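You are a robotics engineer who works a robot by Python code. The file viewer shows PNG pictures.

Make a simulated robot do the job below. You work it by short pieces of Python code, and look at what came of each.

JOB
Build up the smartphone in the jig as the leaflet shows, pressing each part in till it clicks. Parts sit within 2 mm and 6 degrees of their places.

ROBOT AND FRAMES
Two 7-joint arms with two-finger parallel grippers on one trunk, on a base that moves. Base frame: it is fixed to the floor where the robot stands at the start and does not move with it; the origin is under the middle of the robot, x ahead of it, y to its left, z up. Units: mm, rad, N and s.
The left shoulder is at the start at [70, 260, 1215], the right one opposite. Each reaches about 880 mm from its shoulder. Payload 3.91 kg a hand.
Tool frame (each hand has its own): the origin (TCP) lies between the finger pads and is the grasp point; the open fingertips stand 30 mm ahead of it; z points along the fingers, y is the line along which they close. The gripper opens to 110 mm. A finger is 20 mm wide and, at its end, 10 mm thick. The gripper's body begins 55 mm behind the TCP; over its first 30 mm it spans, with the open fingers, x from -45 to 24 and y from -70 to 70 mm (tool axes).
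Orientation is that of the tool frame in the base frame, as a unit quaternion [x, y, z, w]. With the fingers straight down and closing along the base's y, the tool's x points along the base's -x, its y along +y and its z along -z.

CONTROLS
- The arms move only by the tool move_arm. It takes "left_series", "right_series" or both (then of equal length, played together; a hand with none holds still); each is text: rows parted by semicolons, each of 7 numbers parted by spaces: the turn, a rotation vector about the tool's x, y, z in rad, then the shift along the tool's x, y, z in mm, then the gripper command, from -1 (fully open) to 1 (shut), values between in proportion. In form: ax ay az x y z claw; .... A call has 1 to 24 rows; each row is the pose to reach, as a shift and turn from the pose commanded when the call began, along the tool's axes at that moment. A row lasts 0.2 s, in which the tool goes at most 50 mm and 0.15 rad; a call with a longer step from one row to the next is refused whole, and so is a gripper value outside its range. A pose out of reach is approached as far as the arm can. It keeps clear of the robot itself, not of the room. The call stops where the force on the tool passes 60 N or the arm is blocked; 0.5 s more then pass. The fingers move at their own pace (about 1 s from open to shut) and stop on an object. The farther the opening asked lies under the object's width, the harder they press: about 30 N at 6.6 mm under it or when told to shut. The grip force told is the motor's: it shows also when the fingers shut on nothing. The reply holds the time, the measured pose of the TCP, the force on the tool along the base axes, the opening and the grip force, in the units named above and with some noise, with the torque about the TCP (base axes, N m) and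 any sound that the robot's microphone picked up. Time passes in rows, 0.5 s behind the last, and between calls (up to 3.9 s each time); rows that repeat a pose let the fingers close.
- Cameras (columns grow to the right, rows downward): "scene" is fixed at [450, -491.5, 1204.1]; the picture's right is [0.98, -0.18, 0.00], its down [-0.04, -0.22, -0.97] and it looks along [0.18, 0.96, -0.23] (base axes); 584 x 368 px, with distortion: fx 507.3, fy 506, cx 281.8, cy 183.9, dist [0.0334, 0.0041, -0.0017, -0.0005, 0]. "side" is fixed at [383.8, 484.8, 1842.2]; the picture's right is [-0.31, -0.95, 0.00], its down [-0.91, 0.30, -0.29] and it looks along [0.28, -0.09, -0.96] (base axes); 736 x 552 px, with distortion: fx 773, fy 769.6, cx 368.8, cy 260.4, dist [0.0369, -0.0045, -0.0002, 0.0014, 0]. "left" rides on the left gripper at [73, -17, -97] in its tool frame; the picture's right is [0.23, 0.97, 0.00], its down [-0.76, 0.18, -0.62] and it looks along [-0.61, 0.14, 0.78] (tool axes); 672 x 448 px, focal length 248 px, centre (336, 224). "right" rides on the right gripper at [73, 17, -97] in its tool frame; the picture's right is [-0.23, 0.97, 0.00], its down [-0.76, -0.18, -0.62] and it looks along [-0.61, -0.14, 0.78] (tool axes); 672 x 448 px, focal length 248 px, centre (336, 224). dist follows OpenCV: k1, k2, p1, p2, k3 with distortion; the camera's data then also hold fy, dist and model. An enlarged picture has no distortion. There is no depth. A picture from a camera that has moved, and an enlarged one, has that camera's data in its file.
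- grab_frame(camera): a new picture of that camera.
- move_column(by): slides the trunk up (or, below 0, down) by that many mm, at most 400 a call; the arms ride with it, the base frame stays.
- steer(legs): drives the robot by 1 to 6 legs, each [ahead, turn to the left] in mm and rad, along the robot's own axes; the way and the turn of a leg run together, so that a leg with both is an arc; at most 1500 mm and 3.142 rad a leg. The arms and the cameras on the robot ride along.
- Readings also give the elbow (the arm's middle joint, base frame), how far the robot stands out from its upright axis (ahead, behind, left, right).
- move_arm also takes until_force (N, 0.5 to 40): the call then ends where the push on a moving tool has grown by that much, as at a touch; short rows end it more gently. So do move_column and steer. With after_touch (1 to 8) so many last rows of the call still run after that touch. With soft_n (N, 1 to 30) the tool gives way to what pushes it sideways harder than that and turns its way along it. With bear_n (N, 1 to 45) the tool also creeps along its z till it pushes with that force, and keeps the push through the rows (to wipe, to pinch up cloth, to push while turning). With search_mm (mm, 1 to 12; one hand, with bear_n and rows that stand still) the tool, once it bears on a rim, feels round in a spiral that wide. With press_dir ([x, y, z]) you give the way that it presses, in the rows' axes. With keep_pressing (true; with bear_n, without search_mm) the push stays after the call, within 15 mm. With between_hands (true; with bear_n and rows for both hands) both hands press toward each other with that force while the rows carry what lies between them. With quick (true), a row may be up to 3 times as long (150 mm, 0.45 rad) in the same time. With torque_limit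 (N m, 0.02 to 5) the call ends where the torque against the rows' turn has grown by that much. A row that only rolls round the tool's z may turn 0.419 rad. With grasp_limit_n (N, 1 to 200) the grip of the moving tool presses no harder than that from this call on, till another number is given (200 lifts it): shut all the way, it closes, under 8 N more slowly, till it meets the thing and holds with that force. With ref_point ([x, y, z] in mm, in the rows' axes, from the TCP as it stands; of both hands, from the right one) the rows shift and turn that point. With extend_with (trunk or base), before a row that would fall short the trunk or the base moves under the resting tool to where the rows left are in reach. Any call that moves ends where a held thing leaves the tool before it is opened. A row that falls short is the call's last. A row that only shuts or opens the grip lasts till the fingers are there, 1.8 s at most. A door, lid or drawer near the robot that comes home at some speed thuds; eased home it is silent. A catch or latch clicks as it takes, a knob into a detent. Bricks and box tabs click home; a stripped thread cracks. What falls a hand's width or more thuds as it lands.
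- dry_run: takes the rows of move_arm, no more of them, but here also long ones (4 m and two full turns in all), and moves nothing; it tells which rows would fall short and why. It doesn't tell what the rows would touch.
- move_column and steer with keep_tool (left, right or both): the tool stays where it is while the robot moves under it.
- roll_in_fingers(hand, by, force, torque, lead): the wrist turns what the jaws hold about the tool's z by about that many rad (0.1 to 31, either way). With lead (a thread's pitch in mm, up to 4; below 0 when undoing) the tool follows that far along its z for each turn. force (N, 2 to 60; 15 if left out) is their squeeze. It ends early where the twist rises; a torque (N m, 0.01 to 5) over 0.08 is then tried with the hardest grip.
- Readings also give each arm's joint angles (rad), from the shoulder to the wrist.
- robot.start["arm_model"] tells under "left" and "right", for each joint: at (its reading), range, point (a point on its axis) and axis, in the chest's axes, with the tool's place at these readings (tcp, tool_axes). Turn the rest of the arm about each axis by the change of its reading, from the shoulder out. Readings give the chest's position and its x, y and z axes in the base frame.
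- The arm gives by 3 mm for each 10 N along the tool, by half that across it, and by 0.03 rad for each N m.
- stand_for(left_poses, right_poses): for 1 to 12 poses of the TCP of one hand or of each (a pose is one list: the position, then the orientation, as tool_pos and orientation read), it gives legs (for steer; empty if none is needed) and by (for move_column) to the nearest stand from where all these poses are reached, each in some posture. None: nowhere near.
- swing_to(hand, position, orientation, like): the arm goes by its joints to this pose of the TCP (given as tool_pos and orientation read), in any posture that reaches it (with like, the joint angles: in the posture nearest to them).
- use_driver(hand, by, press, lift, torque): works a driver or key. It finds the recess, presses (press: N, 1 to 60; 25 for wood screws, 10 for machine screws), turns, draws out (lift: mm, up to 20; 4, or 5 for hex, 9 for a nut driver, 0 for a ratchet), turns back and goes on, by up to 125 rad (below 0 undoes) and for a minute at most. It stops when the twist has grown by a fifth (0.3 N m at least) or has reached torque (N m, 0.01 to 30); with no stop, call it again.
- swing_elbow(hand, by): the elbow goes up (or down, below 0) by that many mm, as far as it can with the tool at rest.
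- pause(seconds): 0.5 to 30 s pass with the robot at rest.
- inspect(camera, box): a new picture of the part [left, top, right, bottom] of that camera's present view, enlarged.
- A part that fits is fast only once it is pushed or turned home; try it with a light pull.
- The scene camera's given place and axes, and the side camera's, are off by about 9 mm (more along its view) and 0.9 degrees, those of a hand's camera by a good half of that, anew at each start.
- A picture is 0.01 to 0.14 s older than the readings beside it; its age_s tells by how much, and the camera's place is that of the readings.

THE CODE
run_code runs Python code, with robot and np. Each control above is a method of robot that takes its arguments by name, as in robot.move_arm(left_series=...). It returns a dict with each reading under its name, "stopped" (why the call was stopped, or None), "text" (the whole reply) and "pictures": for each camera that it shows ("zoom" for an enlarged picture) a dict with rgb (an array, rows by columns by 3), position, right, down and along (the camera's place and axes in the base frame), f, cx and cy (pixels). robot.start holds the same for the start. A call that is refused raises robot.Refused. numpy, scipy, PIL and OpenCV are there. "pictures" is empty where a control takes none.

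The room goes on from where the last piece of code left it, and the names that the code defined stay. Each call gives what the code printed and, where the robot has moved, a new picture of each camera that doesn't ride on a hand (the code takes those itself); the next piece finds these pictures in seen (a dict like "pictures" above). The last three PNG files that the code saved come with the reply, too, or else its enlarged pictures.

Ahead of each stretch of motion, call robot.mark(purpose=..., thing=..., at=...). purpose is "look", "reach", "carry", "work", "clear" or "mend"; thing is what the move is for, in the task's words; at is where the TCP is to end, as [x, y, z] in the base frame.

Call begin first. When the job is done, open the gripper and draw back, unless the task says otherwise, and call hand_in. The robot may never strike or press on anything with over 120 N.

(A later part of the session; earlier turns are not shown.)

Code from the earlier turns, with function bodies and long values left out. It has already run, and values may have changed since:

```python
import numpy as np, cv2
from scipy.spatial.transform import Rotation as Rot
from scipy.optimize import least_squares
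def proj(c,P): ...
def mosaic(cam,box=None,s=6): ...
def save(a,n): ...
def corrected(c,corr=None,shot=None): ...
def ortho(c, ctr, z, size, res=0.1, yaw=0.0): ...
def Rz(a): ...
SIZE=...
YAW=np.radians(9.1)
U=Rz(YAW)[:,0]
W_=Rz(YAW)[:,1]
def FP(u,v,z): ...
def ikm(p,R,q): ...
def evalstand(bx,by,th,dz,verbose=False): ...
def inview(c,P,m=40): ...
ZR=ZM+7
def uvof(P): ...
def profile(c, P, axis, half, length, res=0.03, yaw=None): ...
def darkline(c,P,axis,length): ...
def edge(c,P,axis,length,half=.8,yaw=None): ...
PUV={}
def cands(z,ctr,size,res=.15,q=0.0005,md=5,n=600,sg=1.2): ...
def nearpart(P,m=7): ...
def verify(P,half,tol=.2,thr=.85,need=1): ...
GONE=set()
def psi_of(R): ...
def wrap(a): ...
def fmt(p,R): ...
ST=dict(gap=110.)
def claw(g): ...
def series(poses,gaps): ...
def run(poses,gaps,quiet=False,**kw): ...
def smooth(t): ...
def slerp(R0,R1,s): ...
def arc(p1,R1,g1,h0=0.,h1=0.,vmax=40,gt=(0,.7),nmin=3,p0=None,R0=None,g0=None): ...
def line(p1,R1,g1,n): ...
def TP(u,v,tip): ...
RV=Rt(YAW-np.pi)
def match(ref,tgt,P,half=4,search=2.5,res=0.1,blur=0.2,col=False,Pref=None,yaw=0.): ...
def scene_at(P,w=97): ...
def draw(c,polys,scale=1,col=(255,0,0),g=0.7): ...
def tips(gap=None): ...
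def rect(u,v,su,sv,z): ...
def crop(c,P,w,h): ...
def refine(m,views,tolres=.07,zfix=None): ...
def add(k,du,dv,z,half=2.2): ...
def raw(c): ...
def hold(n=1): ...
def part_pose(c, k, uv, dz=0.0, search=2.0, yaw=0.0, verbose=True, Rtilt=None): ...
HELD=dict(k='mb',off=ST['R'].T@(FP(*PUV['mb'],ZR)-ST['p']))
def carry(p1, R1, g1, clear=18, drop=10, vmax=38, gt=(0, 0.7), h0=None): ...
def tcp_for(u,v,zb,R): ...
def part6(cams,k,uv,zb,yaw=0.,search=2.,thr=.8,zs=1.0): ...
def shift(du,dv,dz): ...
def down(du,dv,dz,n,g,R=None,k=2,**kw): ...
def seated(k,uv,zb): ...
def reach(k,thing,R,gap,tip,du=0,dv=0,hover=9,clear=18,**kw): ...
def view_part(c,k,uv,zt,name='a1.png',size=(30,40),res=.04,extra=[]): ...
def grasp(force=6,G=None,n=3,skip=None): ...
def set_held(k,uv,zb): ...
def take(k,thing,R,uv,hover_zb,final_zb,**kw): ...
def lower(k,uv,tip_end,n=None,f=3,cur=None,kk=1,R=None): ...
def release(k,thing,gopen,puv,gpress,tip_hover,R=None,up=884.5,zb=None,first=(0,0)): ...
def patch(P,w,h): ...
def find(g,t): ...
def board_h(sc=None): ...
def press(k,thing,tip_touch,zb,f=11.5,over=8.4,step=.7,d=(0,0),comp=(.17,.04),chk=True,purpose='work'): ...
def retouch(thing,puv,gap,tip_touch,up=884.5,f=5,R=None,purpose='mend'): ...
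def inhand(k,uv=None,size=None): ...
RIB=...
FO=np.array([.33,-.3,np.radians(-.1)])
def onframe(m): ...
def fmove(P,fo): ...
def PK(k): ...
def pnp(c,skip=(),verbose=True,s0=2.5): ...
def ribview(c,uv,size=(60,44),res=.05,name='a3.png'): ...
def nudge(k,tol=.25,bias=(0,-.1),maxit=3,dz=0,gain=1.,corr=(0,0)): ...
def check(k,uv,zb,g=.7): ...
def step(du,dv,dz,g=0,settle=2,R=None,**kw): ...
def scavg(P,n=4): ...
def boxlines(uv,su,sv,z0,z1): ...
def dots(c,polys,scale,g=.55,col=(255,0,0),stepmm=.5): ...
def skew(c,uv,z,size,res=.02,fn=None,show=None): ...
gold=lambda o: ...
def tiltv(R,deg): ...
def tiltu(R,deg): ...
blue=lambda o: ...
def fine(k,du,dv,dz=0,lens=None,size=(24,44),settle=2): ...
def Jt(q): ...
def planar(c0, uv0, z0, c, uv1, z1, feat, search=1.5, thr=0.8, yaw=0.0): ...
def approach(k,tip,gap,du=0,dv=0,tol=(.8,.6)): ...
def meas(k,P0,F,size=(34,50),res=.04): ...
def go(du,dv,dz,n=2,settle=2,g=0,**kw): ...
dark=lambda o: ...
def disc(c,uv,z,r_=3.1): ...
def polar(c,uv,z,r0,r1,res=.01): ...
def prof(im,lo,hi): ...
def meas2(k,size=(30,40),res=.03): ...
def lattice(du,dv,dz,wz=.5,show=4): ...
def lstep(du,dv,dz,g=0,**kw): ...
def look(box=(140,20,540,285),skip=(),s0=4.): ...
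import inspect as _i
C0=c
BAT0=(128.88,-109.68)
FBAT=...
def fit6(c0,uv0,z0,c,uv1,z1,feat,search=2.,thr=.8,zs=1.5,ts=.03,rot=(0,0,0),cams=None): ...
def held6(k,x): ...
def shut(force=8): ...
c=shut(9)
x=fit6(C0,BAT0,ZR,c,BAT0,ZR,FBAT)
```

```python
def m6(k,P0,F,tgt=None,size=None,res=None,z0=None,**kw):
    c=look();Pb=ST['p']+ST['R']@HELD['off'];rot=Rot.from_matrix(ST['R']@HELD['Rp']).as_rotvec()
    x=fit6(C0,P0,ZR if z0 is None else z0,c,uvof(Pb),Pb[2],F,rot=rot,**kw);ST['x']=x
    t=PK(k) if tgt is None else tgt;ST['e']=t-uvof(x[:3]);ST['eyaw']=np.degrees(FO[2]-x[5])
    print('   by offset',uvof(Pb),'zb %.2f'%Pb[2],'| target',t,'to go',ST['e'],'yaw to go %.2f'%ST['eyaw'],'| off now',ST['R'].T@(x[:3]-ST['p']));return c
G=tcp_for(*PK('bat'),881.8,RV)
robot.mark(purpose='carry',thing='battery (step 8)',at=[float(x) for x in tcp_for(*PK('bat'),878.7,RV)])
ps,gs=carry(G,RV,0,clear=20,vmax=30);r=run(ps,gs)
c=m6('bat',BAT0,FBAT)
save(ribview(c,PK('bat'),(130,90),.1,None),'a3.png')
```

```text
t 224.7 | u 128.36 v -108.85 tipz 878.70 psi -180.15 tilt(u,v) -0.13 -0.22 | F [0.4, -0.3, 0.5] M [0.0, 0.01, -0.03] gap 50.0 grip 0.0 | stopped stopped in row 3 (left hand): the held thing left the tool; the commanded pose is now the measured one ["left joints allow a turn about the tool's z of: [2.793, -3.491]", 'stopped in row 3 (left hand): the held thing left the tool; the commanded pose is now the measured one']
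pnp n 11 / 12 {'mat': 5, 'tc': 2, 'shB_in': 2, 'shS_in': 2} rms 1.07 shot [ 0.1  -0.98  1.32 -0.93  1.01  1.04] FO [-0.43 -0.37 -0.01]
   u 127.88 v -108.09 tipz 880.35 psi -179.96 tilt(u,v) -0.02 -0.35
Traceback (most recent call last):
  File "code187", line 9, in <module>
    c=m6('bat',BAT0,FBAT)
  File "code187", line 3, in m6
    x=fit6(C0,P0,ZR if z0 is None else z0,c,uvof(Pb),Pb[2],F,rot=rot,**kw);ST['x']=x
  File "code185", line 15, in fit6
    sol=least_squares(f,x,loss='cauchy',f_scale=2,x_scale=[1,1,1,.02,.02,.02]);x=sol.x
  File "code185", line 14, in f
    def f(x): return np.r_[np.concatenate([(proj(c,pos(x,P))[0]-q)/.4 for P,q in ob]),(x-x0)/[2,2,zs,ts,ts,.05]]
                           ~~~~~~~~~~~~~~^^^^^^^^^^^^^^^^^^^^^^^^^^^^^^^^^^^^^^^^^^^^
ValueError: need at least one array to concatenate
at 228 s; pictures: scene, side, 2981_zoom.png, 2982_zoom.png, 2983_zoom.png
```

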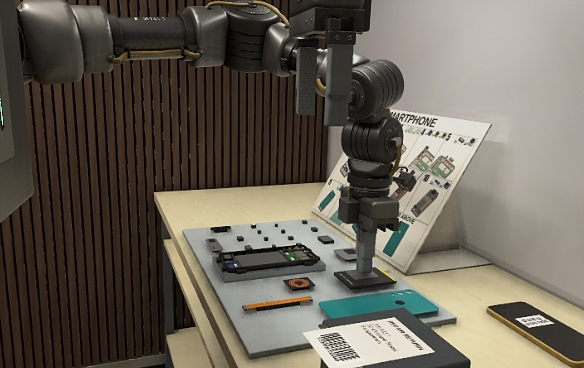

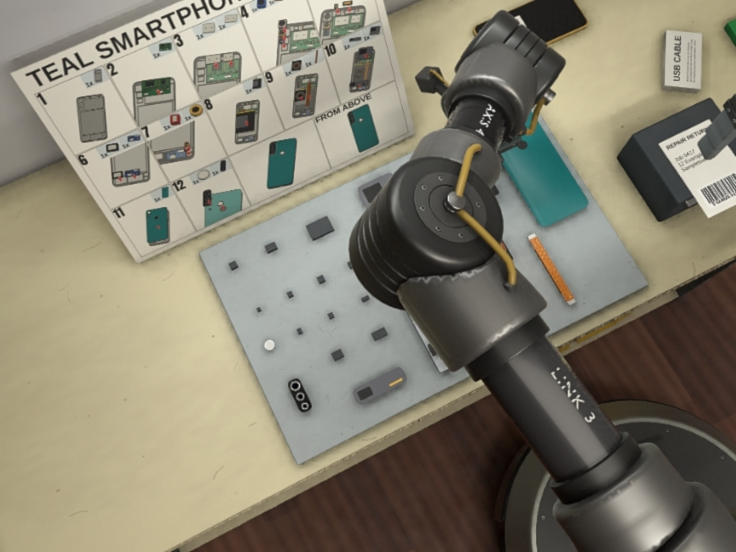

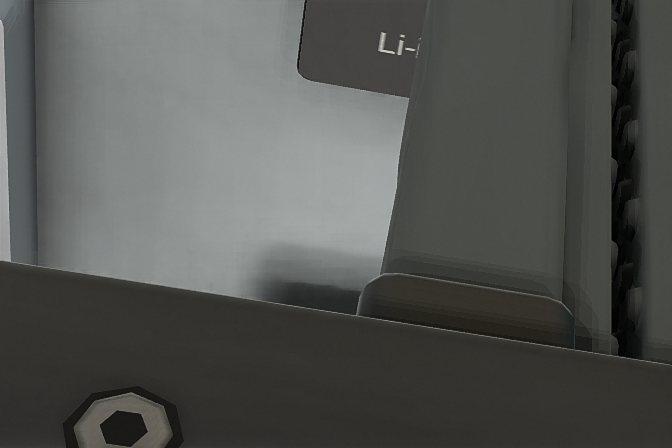

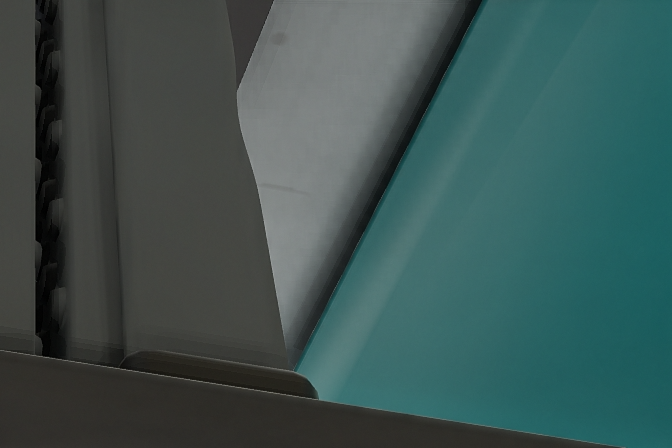

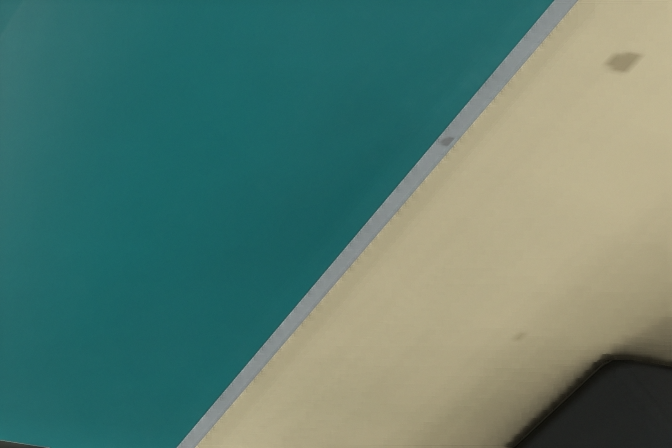

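```python
c=look()
x=fit6(C0,BAT0,ZR,c,BAT0,ZR,FBAT,search=3.)
save(view_part(c,'bat',uvof(x[:3]),x[2]+4.4,None,(116,90),.11),'a1.png')
sc=scene_at(FP(*BAT0,ZR+3));save(draw(crop(sc,FP(*BAT0,ZR+3),420,200),[rect(*BAT0,*SIZE['bat'],ZR+4.4),rect(*BAT0,*SIZE['bat'],ZR)],3),'a2.png')
```

```text
pnp n 10 / 12 {'mat': 6, 'shB_in': 2, 'shS_in': 2} rms 0.63 shot [ 1.49 -1.35  0.59 -0.9   1.17  1.54] FO [-0.48 -0.22  0.05]
   u 128.04 v -108.06 tipz 880.58 psi -179.99 tilt(u,v) -0.03 -0.35
fit6 n 5 / 10 uv [ 128.6  -110.43] zb 867.13 rot u,v,z [ 0.34  0.07 -0.07] rms px 0.41 sd [0.06 0.05 0.12 0.29 0.16 0.08]
at 228 s; pictures: a1.png, a2.png
```

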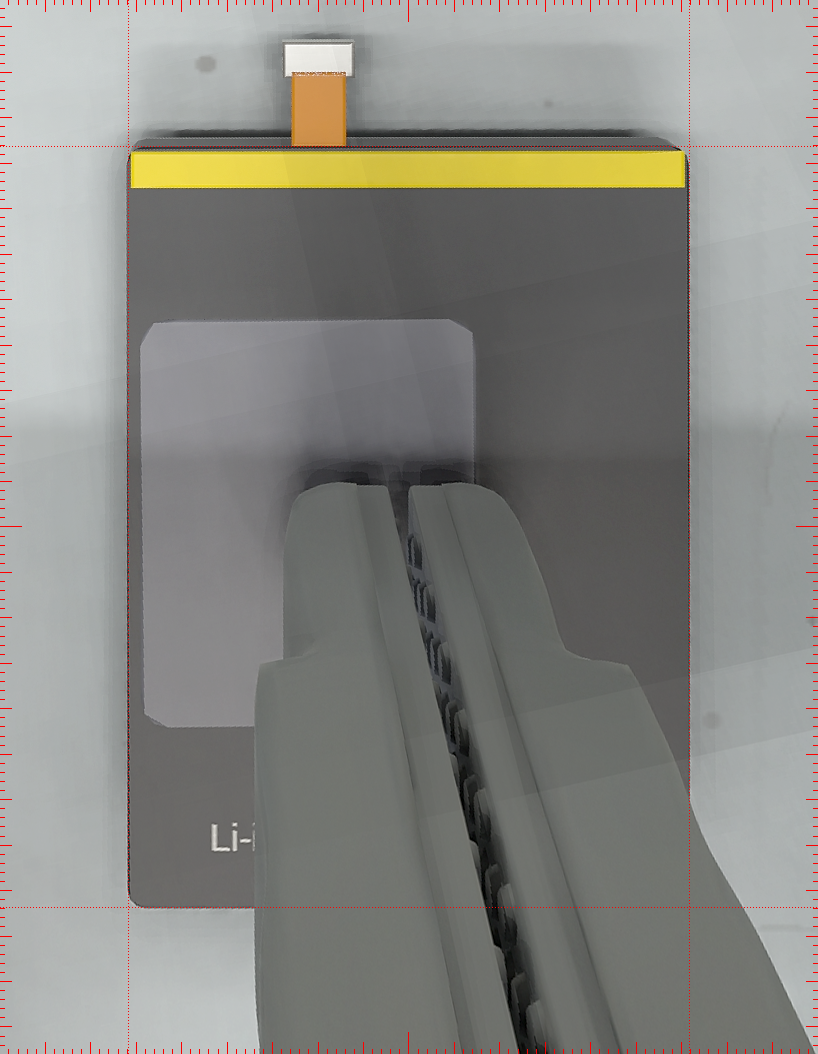

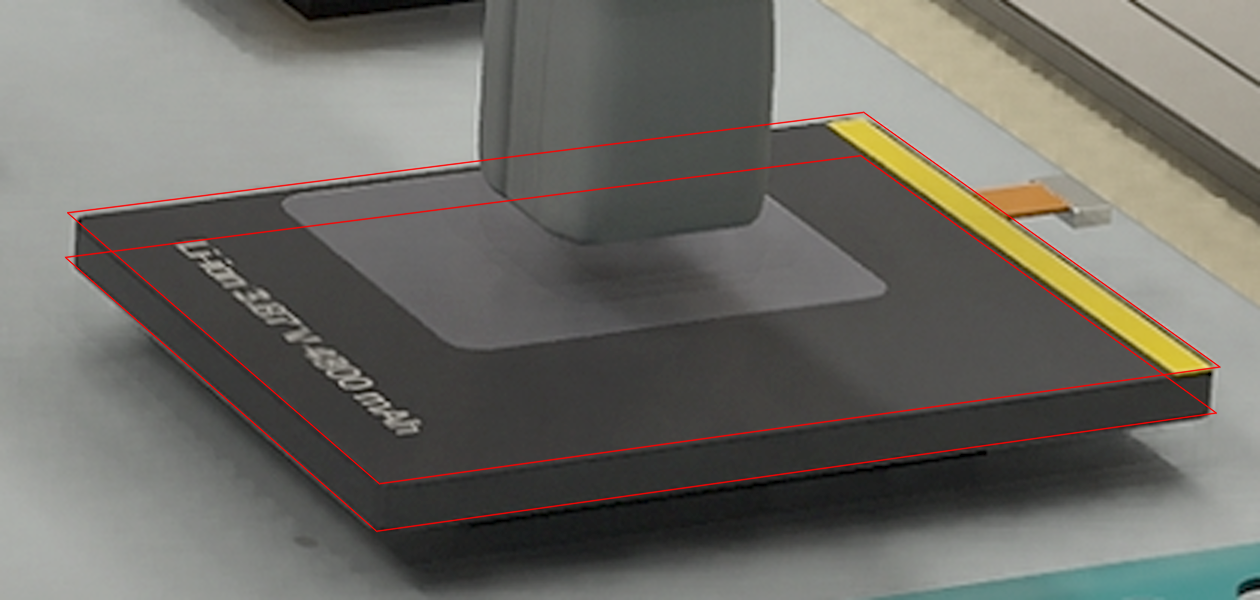

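```python
GONE.add('bat')
G=TP(128.6,-110.3,869.9);robot.mark(purpose='mend',thing='battery (step 8)',at=[float(x) for x in G])
p0=ST['p'].copy();R=ST['R'];G=G+W_*.4
ps=[(p0,R)]+[(p0+(G-p0)*np.array([a,a,b]),R) for a,b in((.7,.25),(1,.6),(1,.9),(1,1),(1,1))]
r=run(ps,[70,70,70,69,68,68],grasp_limit_n=200)
c=look();x=fit6(C0,BAT0,ZR,c,(128.6,-110.4),ZR,FBAT);print('off',ST['R'].T@(x[:3]-ST['p']))
save(view_part(c,'bat',uvof(x[:3]),x[2]+4.4,None,(116,90),.13),'a1.png')
```

```text
t 229.7 | u 128.87 v -110.76 tipz 867.20 psi -180.04 tilt(u,v) -0.26 -0.32 | F [0.4, -0.4, 0.1] M [-0.04, 0.01, -0.04] gap 68.1 grip 0.1 | stopped None ["left joints allow a turn about the tool's z of: [2.793, -3.491]"]
pnp n 4 / 5 {'mat': 4} rms 0.75 shot [ 0.93  0.5  -0.97 -0.4  -0.52  1.66] FO [-0.48 -0.22  0.05]
   u 128.41 v -110.38 tipz 868.89 psi -180.05 tilt(u,v) -0.11 -0.29
fit6 n 10 / 10 uv [ 128.7  -110.47] zb 867.44 rot u,v,z [-0.   -0.11  0.02] rms px 0.20 sd [0.04 0.02 0.07 0.1  0.07 0.03]
off [ 0.35 -0.08 31.44]
at 230 s; pictures: scene, side, a1.png
```

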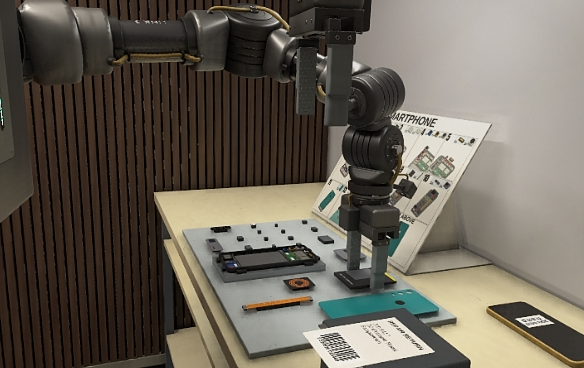

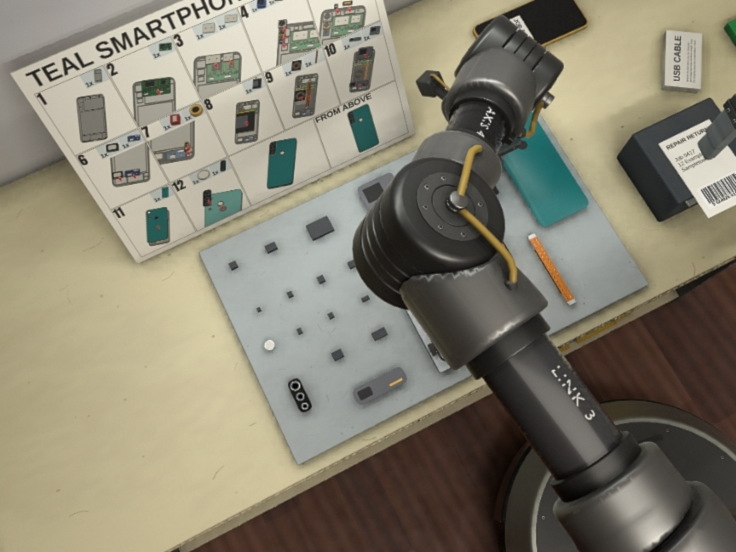

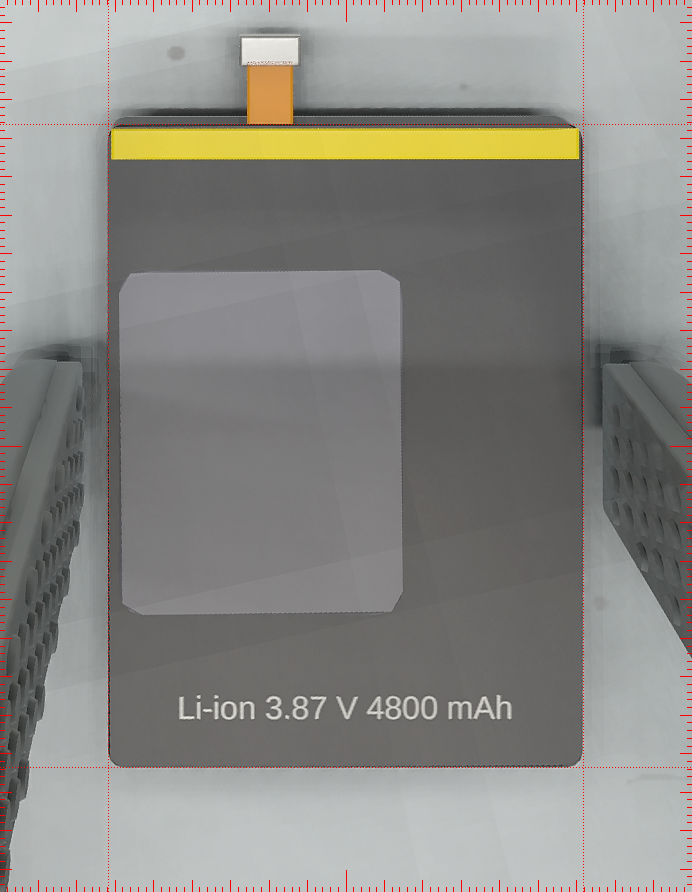

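```python
R=ST['R'];P=shift(0,0,.8)
r=run([(P,R),(P,R),(P,R)],[66,64,0],grasp_limit_n=12)
c=look();x=fit6(C0,BAT0,ZR,c,(128.6,-110.4),ZR,FBAT);held6('bat',x)
save(view_part(c,'bat',uvof(x[:3]),x[2]+4.4,None,(116,90),.13),'a1.png')
```

```text
t 231.3 | u 129.38 v -110.74 tipz 868.60 psi -180.04 tilt(u,v) -0.26 -0.44 | F [-0.9, -0.2, 1.1] M [0.03, 0.04, -0.01] gap 61.8 grip 11.8 | stopped None ["left joints allow a turn about the tool's z of: [2.793, -3.491]"]
pnp n 5 / 6 {'mat': 5} rms 0.75 shot [ 0.68  0.13 -0.14 -0.55  0.05  1.15] FO [-0.48 -0.22  0.05]
   u 128.51 v -110.68 tipz 870.33 psi -180.03 tilt(u,v) -0.30 -0.33
fit6 n 10 / 10 uv [ 128.54 -110.83] zb 867.23 rot u,v,z [ 0.16  0.14 -0.01] rms px 0.65 sd [0.04 0.03 0.08 0.11 0.09 0.04]
held off [ 0.2  -0.04 33.1 ]
at 231 s; pictures: scene, side, a1.png
```

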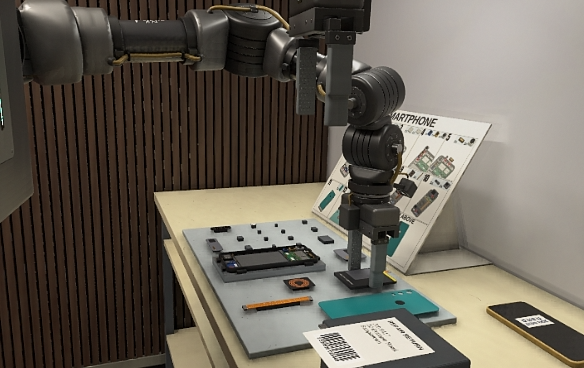

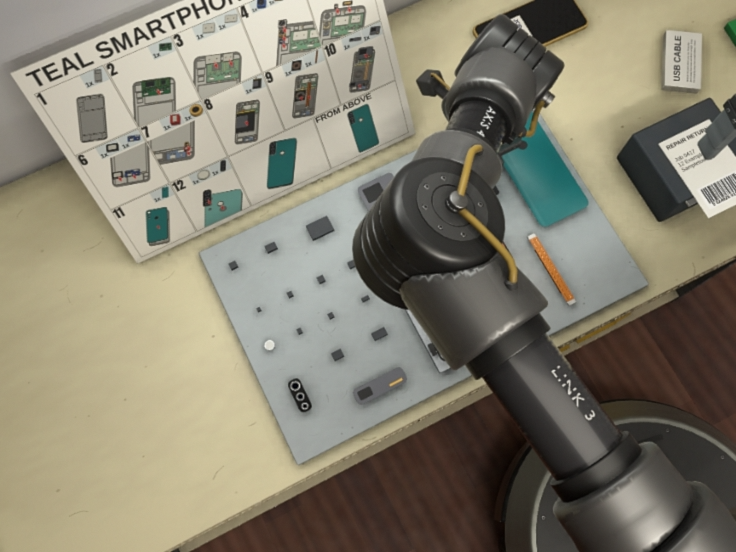

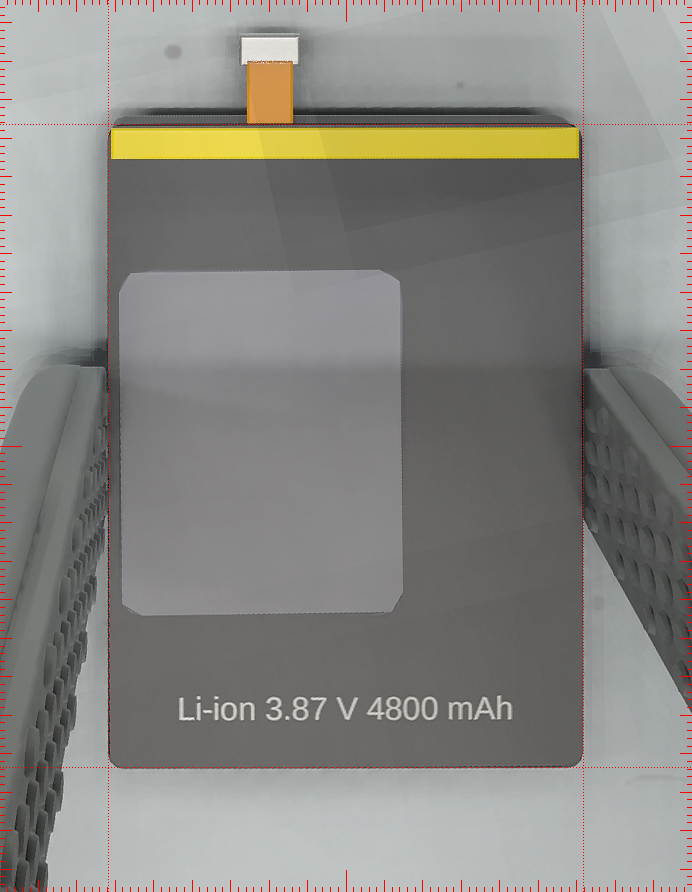

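```python
robot.mark(purpose='carry',thing='battery (step 8)',at=[float(x) for x in tcp_for(*PK('bat'),880,RV)])
R=ST['R'];ps=[(shift(0,0,z),R) for z in (1.2,3.5,6)]
r=run(ps,[0]*3)
c=m6('bat',BAT0,FBAT)
save(view_part(c,'bat',uvof(ST['x'][:3]),ST['x'][2]+4.4,None,(116,90),.2),'a1.png')
```

```text
t 232.2 | u 127.55 v -110.14 tipz 875.70 psi -180.04 tilt(u,v) -0.26 -0.44 | F [0.4, -0.5, -1.1] M [-0.01, -0.02, 0.02] gap 61.3 grip 11.9 | stopped None ["left joints allow a turn about the tool's z of: [2.793, -3.491]"]
pnp n 5 / 6 {'mat': 4, 'tc': 1} rms 0.81 shot [ 1.49 -0.86  0.35 -0.18  0.67  1.43] FO [-0.48 -0.22  0.05]
   u 128.10 v -110.30 tipz 877.13 psi -180.05 tilt(u,v) -0.18 -0.25
fit6 n 10 / 10 uv [ 128.16 -110.45] zb 873.93 rot u,v,z [ 0.32  0.12 -0.07] rms px 0.36 sd [0.04 0.02 0.08 0.1  0.08 0.03]
   by offset [ 128.2  -110.41] zb 874.04 | target [-13.65  -0.24] to go [-141.81  110.22] yaw to go 0.12 | off now [ 0.16  0.   33.21]
at 232 s; pictures: scene, side, a1.png
```

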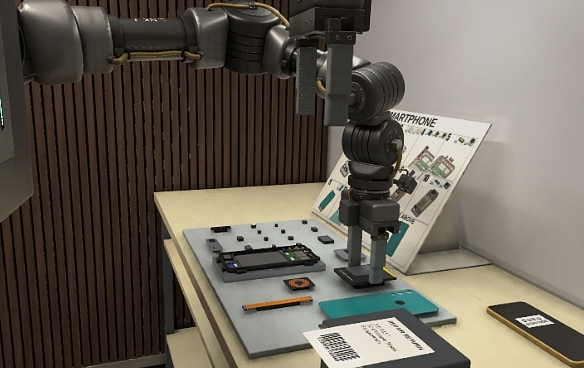

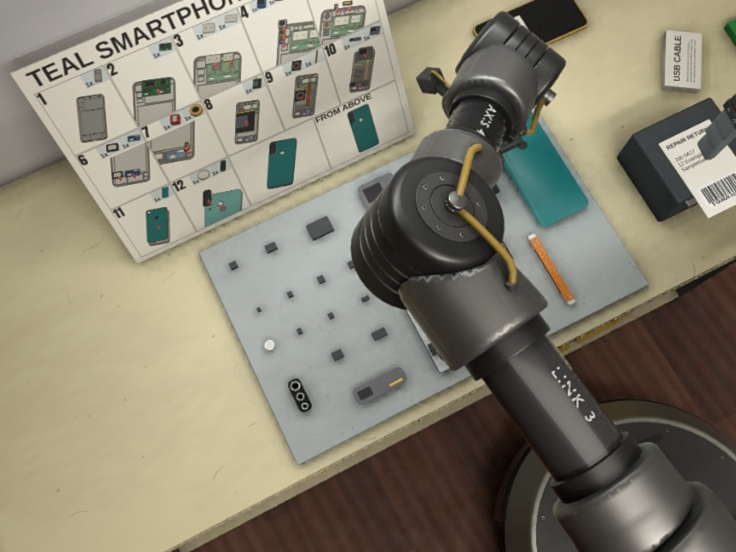

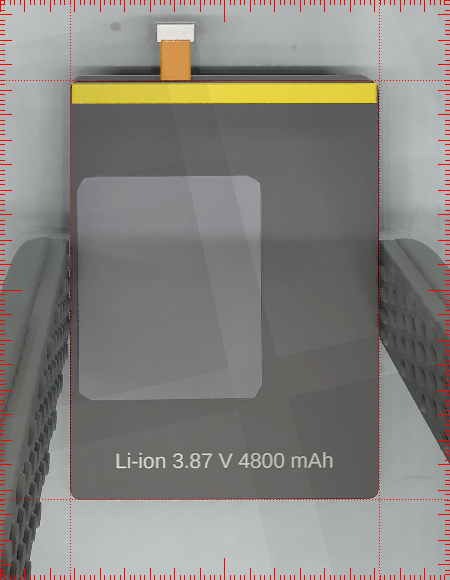

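```python
FO[:]=[-.39,-.47,np.radians(-.05)];held6('bat',ST['x'])
G=tcp_for(*PK('bat'),882.3,RV)
ps,gs=carry(G,RV,0,clear=14,drop=8,vmax=30);r=run(ps+[ps[-1]],gs+[0])
c=m6('bat',BAT0,FBAT)
save(ribview(c,PK('bat'),(130,90),.1,None),'a3.png')
```

```text
held off [ 0.16  0.   33.21]
t 235.4 | u -14.29 v 0.18 tipz 882.70 psi -180.15 tilt(u,v) 0.01 0.11 | F [0.7, -0.3, -0.6] M [0.05, 0.01, 0.0] gap 61.3 grip 11.5 | stopped None ["left joints allow a turn about the tool's z of: [2.793, -3.142]"]
pnp n 16 / 16 {'mat': 5, 'coil': 4, 'bc': 2, 'jig': 1, 'shB_in': 2, 'shS_in': 2} rms 0.88 shot [ 1.49  0.51  0.23 -0.54  0.36  2.18] FO [-0.41 -0.28  0.04]
   u -13.38 v -0.88 tipz 883.51 psi -180.05 tilt(u,v) 0.10 0.16
fit6 n 10 / 10 uv [-13.02  -0.76] zb 880.55 rot u,v,z [ 0.57 -0.3  -0.04] rms px 1.43 sd [0.05 0.02 0.09 0.12 0.08 0.04]
   by offset [-13.15  -0.79] zb 880.30 | target [-13.58  -0.29] to go [-0.57  0.47] yaw to go 0.08 | off now [ 0.3  -0.03 32.96]
at 235 s; pictures: scene, side, a3.png
```

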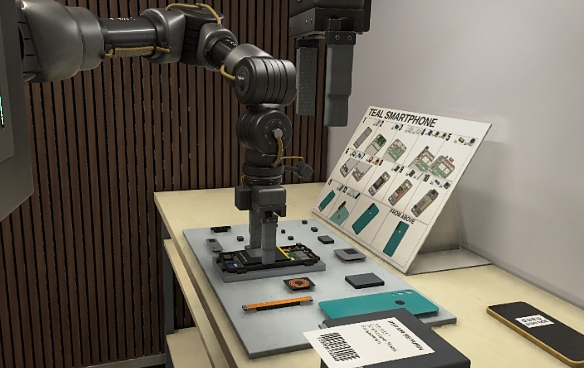

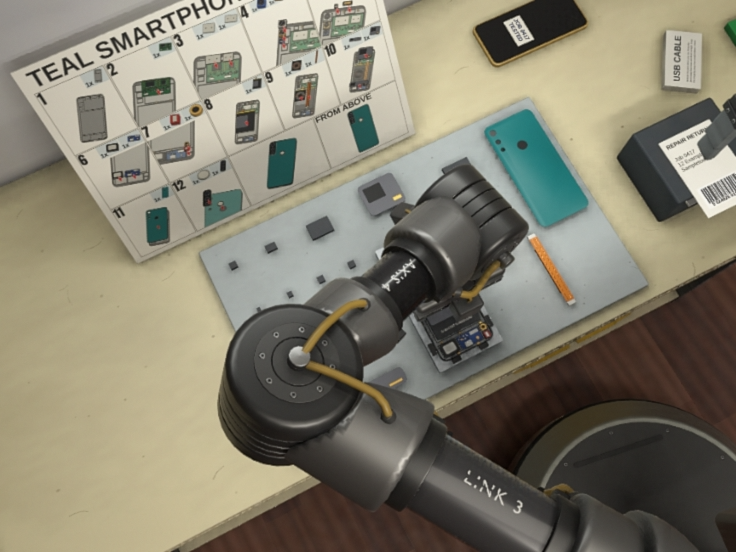

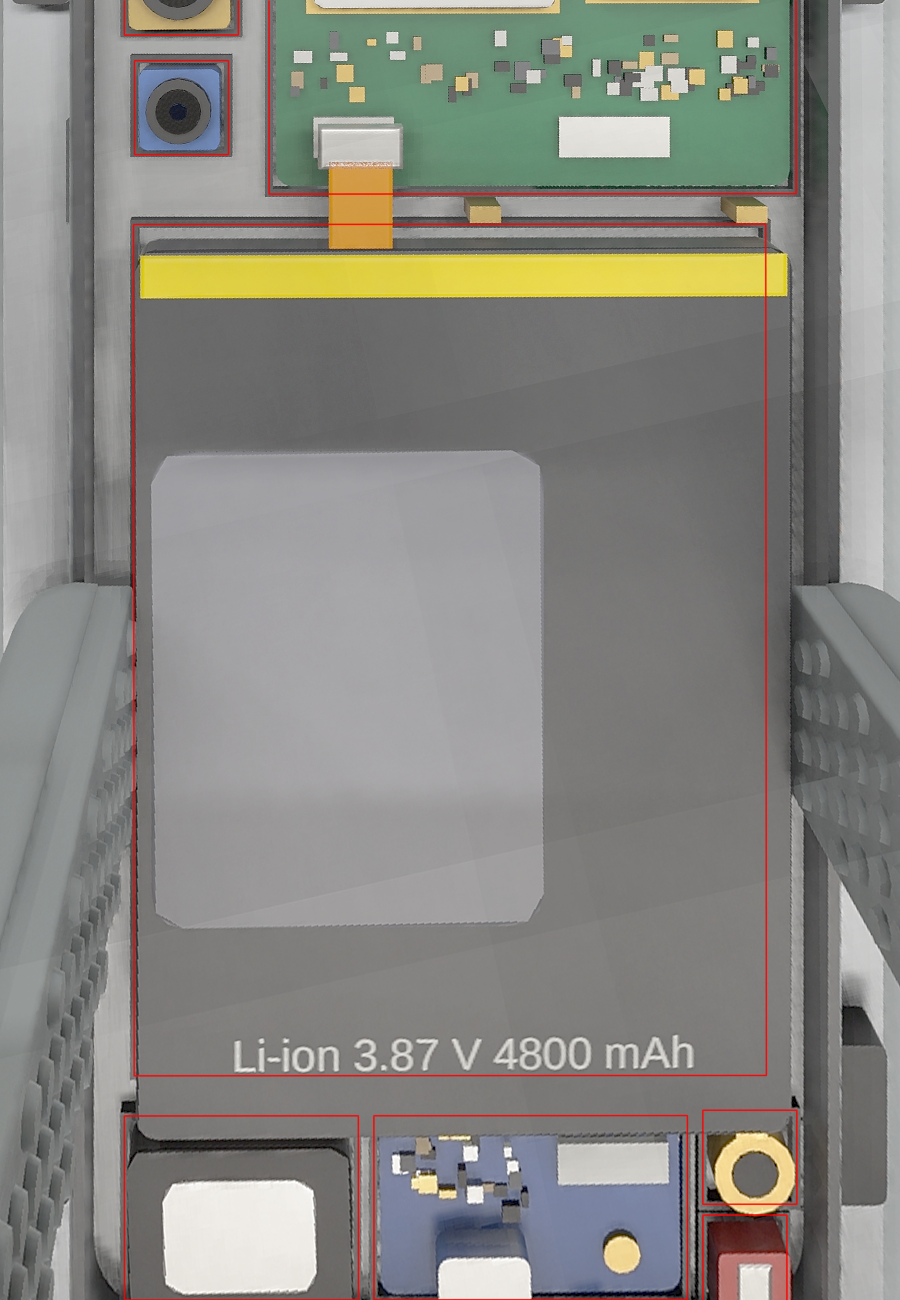

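```python
c=m6('bat',BAT0,FBAT)
x=ST['x'];pb=PK('bat')
a=ribview(c,pb+[42,29],(16,22),.03,None);b=ribview(c,pb+[42,-29],(16,22),.03,None)
d=ribview(c,pb+[-50,29],(22,22),.03,None);e=ribview(c,pb+[-50,-29],(22,22),.03,None)
save(np.vstack([np.hstack([a,b]),np.hstack([d,e])]),'a3.png')
save(view_part(c,'bat',uvof(x[:3]),x[2]+4.4,None,(110,76),.08),'a1.png')
```

```text
pnp n 16 / 16 {'mat': 5, 'coil': 4, 'bc': 2, 'jig': 1, 'shB_in': 2, 'shS_in': 2} rms 0.83 shot [ 1.21 -0.04  0.43 -0.62  0.5   2.26] FO [-0.4  -0.22  0.07]
   u -13.38 v -0.79 tipz 883.55 psi -180.04 tilt(u,v) 0.13 0.14
fit6 n 10 / 10 uv [-13.01  -0.68] zb 880.58 rot u,v,z [ 0.55 -0.33 -0.03] rms px 1.41 sd [0.05 0.02 0.09 0.12 0.08 0.04]
   by offset [-13.14  -0.71] zb 880.34 | target [-13.57  -0.24] to go [-0.57  0.44] yaw to go 0.10 | off now [ 0.3  -0.03 32.97]
at 235 s; pictures: a3.png, a1.png
```

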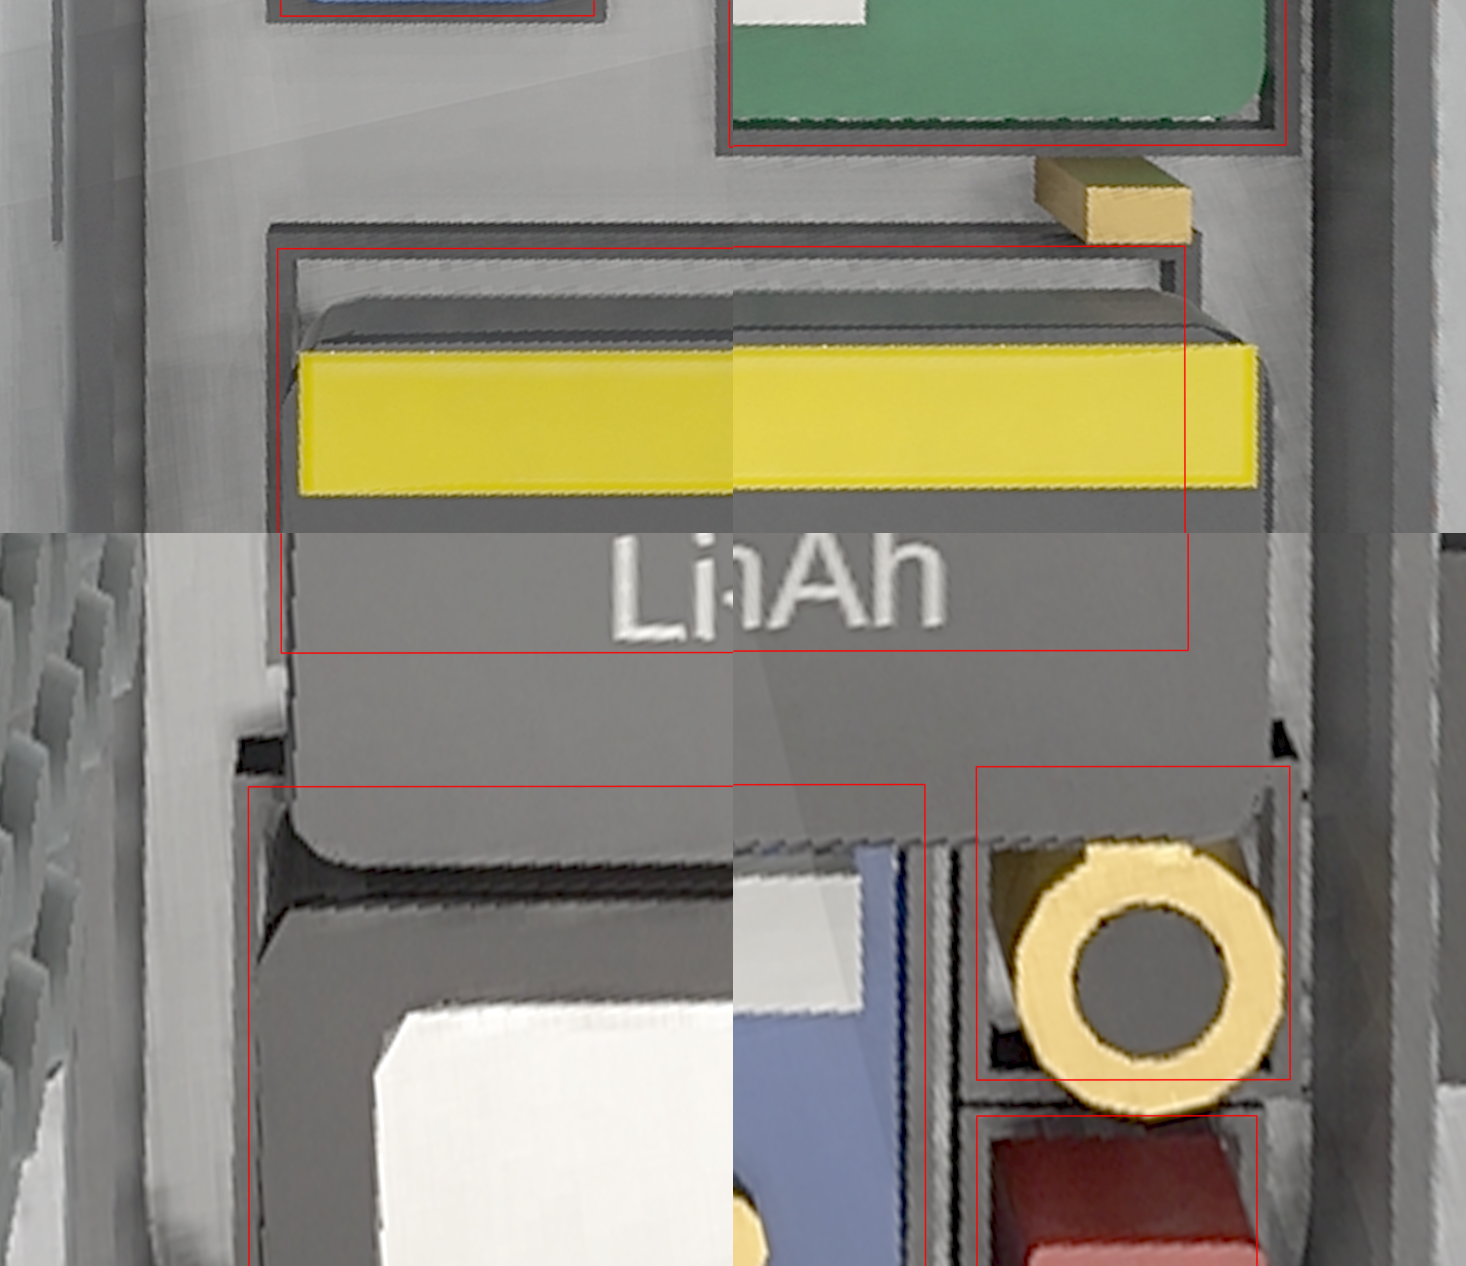

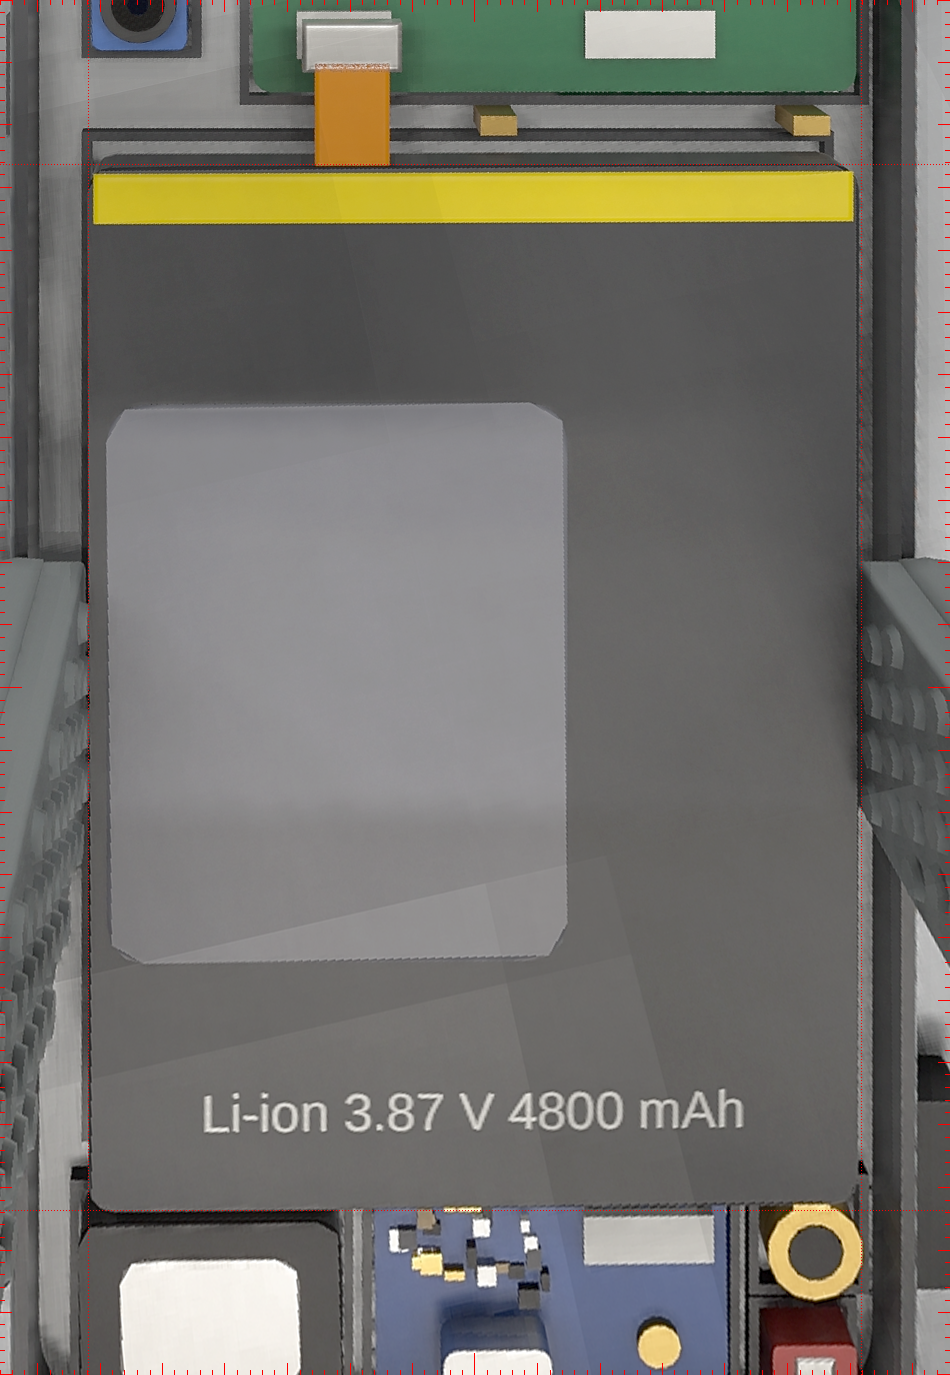

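```python
x=ST['x'];Cc=FP(*BAT0,ZR)
for du,dv,dz,hf in FBAT:
    P0=FP(BAT0[0]+du,BAT0[1]+dv,ZR+dz);P=x[:3]+(P0-Cc)@Rot.from_rotvec(x[3:]).as_matrix().T
    d,s=match(C0,c,P,hf,1.,Pref=P0,yaw=x[5],blur=.15);print((du,dv),d@U,d@W_,round(s,3))
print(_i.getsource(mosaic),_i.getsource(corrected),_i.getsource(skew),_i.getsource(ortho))
print({k:(v if np.size(v)<10 else np.shape(v)) for k,v in c.items() if k!='tool'})
```

```text
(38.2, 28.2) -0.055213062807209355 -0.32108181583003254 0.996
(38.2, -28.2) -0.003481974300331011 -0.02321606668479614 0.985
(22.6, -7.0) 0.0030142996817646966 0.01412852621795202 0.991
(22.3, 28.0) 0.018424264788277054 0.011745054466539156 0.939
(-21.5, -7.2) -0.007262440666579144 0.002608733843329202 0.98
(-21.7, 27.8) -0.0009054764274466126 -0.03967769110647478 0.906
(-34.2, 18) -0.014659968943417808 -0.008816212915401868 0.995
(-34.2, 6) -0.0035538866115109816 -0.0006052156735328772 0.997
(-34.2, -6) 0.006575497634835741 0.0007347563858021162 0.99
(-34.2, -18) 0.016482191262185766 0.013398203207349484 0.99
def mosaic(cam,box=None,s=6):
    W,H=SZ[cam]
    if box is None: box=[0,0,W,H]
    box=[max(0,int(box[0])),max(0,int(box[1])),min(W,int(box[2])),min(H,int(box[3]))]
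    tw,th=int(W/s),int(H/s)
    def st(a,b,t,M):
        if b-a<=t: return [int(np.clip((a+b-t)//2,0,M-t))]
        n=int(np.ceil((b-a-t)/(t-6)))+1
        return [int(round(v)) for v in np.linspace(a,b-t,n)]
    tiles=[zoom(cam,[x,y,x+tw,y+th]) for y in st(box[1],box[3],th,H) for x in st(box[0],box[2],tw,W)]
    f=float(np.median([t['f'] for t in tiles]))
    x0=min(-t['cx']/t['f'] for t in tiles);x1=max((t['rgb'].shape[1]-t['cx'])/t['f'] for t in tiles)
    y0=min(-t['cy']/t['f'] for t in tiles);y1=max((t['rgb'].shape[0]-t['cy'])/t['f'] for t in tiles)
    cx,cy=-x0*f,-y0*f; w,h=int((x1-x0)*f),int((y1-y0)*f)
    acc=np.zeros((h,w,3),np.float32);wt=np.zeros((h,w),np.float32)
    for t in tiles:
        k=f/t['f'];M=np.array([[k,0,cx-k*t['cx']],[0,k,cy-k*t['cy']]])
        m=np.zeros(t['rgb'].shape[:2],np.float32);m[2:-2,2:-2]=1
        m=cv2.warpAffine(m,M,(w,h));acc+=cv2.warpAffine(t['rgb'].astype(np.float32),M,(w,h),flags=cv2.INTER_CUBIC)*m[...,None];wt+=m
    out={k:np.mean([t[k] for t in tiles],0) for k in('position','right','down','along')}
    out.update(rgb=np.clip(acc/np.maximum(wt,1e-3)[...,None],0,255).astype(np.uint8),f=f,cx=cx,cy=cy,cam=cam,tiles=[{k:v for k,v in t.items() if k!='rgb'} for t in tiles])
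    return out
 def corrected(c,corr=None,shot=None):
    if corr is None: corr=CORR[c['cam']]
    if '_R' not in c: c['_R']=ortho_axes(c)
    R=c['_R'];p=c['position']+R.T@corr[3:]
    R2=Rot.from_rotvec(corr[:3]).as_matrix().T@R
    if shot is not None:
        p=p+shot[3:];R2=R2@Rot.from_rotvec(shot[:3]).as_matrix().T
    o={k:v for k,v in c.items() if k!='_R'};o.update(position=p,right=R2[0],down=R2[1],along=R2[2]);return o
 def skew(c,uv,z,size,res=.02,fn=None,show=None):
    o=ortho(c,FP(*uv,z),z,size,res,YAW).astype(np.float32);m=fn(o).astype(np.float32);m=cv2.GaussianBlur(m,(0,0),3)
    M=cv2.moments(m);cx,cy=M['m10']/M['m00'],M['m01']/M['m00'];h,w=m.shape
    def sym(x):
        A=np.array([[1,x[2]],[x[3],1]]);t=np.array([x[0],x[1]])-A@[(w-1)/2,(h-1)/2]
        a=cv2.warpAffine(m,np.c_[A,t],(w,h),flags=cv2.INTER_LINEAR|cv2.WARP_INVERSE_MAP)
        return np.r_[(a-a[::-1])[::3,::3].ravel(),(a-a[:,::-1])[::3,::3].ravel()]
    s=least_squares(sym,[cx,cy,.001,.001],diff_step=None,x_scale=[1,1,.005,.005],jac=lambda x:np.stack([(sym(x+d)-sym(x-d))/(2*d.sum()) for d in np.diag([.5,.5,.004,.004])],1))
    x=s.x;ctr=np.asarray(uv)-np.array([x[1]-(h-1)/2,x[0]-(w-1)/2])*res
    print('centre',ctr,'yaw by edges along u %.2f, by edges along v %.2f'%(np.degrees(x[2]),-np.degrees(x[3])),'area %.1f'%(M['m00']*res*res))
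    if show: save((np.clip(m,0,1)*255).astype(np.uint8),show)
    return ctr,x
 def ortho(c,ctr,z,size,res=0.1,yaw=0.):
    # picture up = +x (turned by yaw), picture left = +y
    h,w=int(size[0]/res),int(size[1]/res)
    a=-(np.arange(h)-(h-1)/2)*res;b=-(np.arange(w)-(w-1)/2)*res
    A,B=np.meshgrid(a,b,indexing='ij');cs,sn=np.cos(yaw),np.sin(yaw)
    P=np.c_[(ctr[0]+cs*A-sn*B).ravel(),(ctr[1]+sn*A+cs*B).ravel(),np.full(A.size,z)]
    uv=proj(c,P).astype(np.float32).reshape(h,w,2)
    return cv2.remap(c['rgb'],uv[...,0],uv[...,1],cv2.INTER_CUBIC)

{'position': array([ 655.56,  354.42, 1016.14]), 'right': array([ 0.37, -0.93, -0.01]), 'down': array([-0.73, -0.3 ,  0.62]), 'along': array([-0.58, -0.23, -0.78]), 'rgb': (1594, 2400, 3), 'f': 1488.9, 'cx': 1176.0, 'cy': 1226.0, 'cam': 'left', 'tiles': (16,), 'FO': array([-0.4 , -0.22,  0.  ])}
at 235 s; pictures: none, as the robot has not moved
```

```python
FBAT=FBAT[1:]+[(38.0,9.9,4.4,3.)][:0]
go(-.5,.35,-.25);c=m6('bat',BAT0,FBAT)
def corners(c,k,sz=(14,18),res=.03,name='a3.png'):
    pb=PK(k);a,b=np.array(RIB[k])/2
    save(np.vstack([np.hstack([ribview(c,pb+[su*a,sv*(b-2)],sz,res,None) for sv in(1,-1)]) for su in(1,-1)]),name)
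corners(c,'bat')
```

```text
t 236.3 | u -14.62 v 0.03 tipz 882.60 psi -180.15 tilt(u,v) 0.12 0.10 | F [-0.1, -0.3, 0.0] M [0.03, -0.01, 0.01] gap 61.3 grip 11.5 | stopped None ["left joints allow a turn about the tool's z of: [2.793, -3.142]"]
   mean F [0.04, -0.05, -0.79]
pnp n 16 / 16 {'mat': 5, 'coil': 4, 'bc': 2, 'jig': 1, 'shB_in': 2, 'shS_in': 2} rms 0.84 shot [-0.54 -0.47 -0.25 -0.48 -1.37  1.4 ] FO [-0.4  -0.21  0.08]
   u -14.18 v -0.36 tipz 884.20 psi -180.03 tilt(u,v) 0.13 0.13
fit6 n 9 / 9 uv [-13.79  -0.25] zb 881.27 rot u,v,z [ 0.51 -0.32 -0.  ] rms px 0.18 sd [0.04 0.02 0.08 0.11 0.08 0.03]
   by offset [-13.94  -0.28] zb 880.99 | target [-13.57  -0.23] to go [0.21 0.02] yaw to go 0.08 | off now [ 0.32 -0.03 32.94]
at 236 s; pictures: scene, side, a3.png
```

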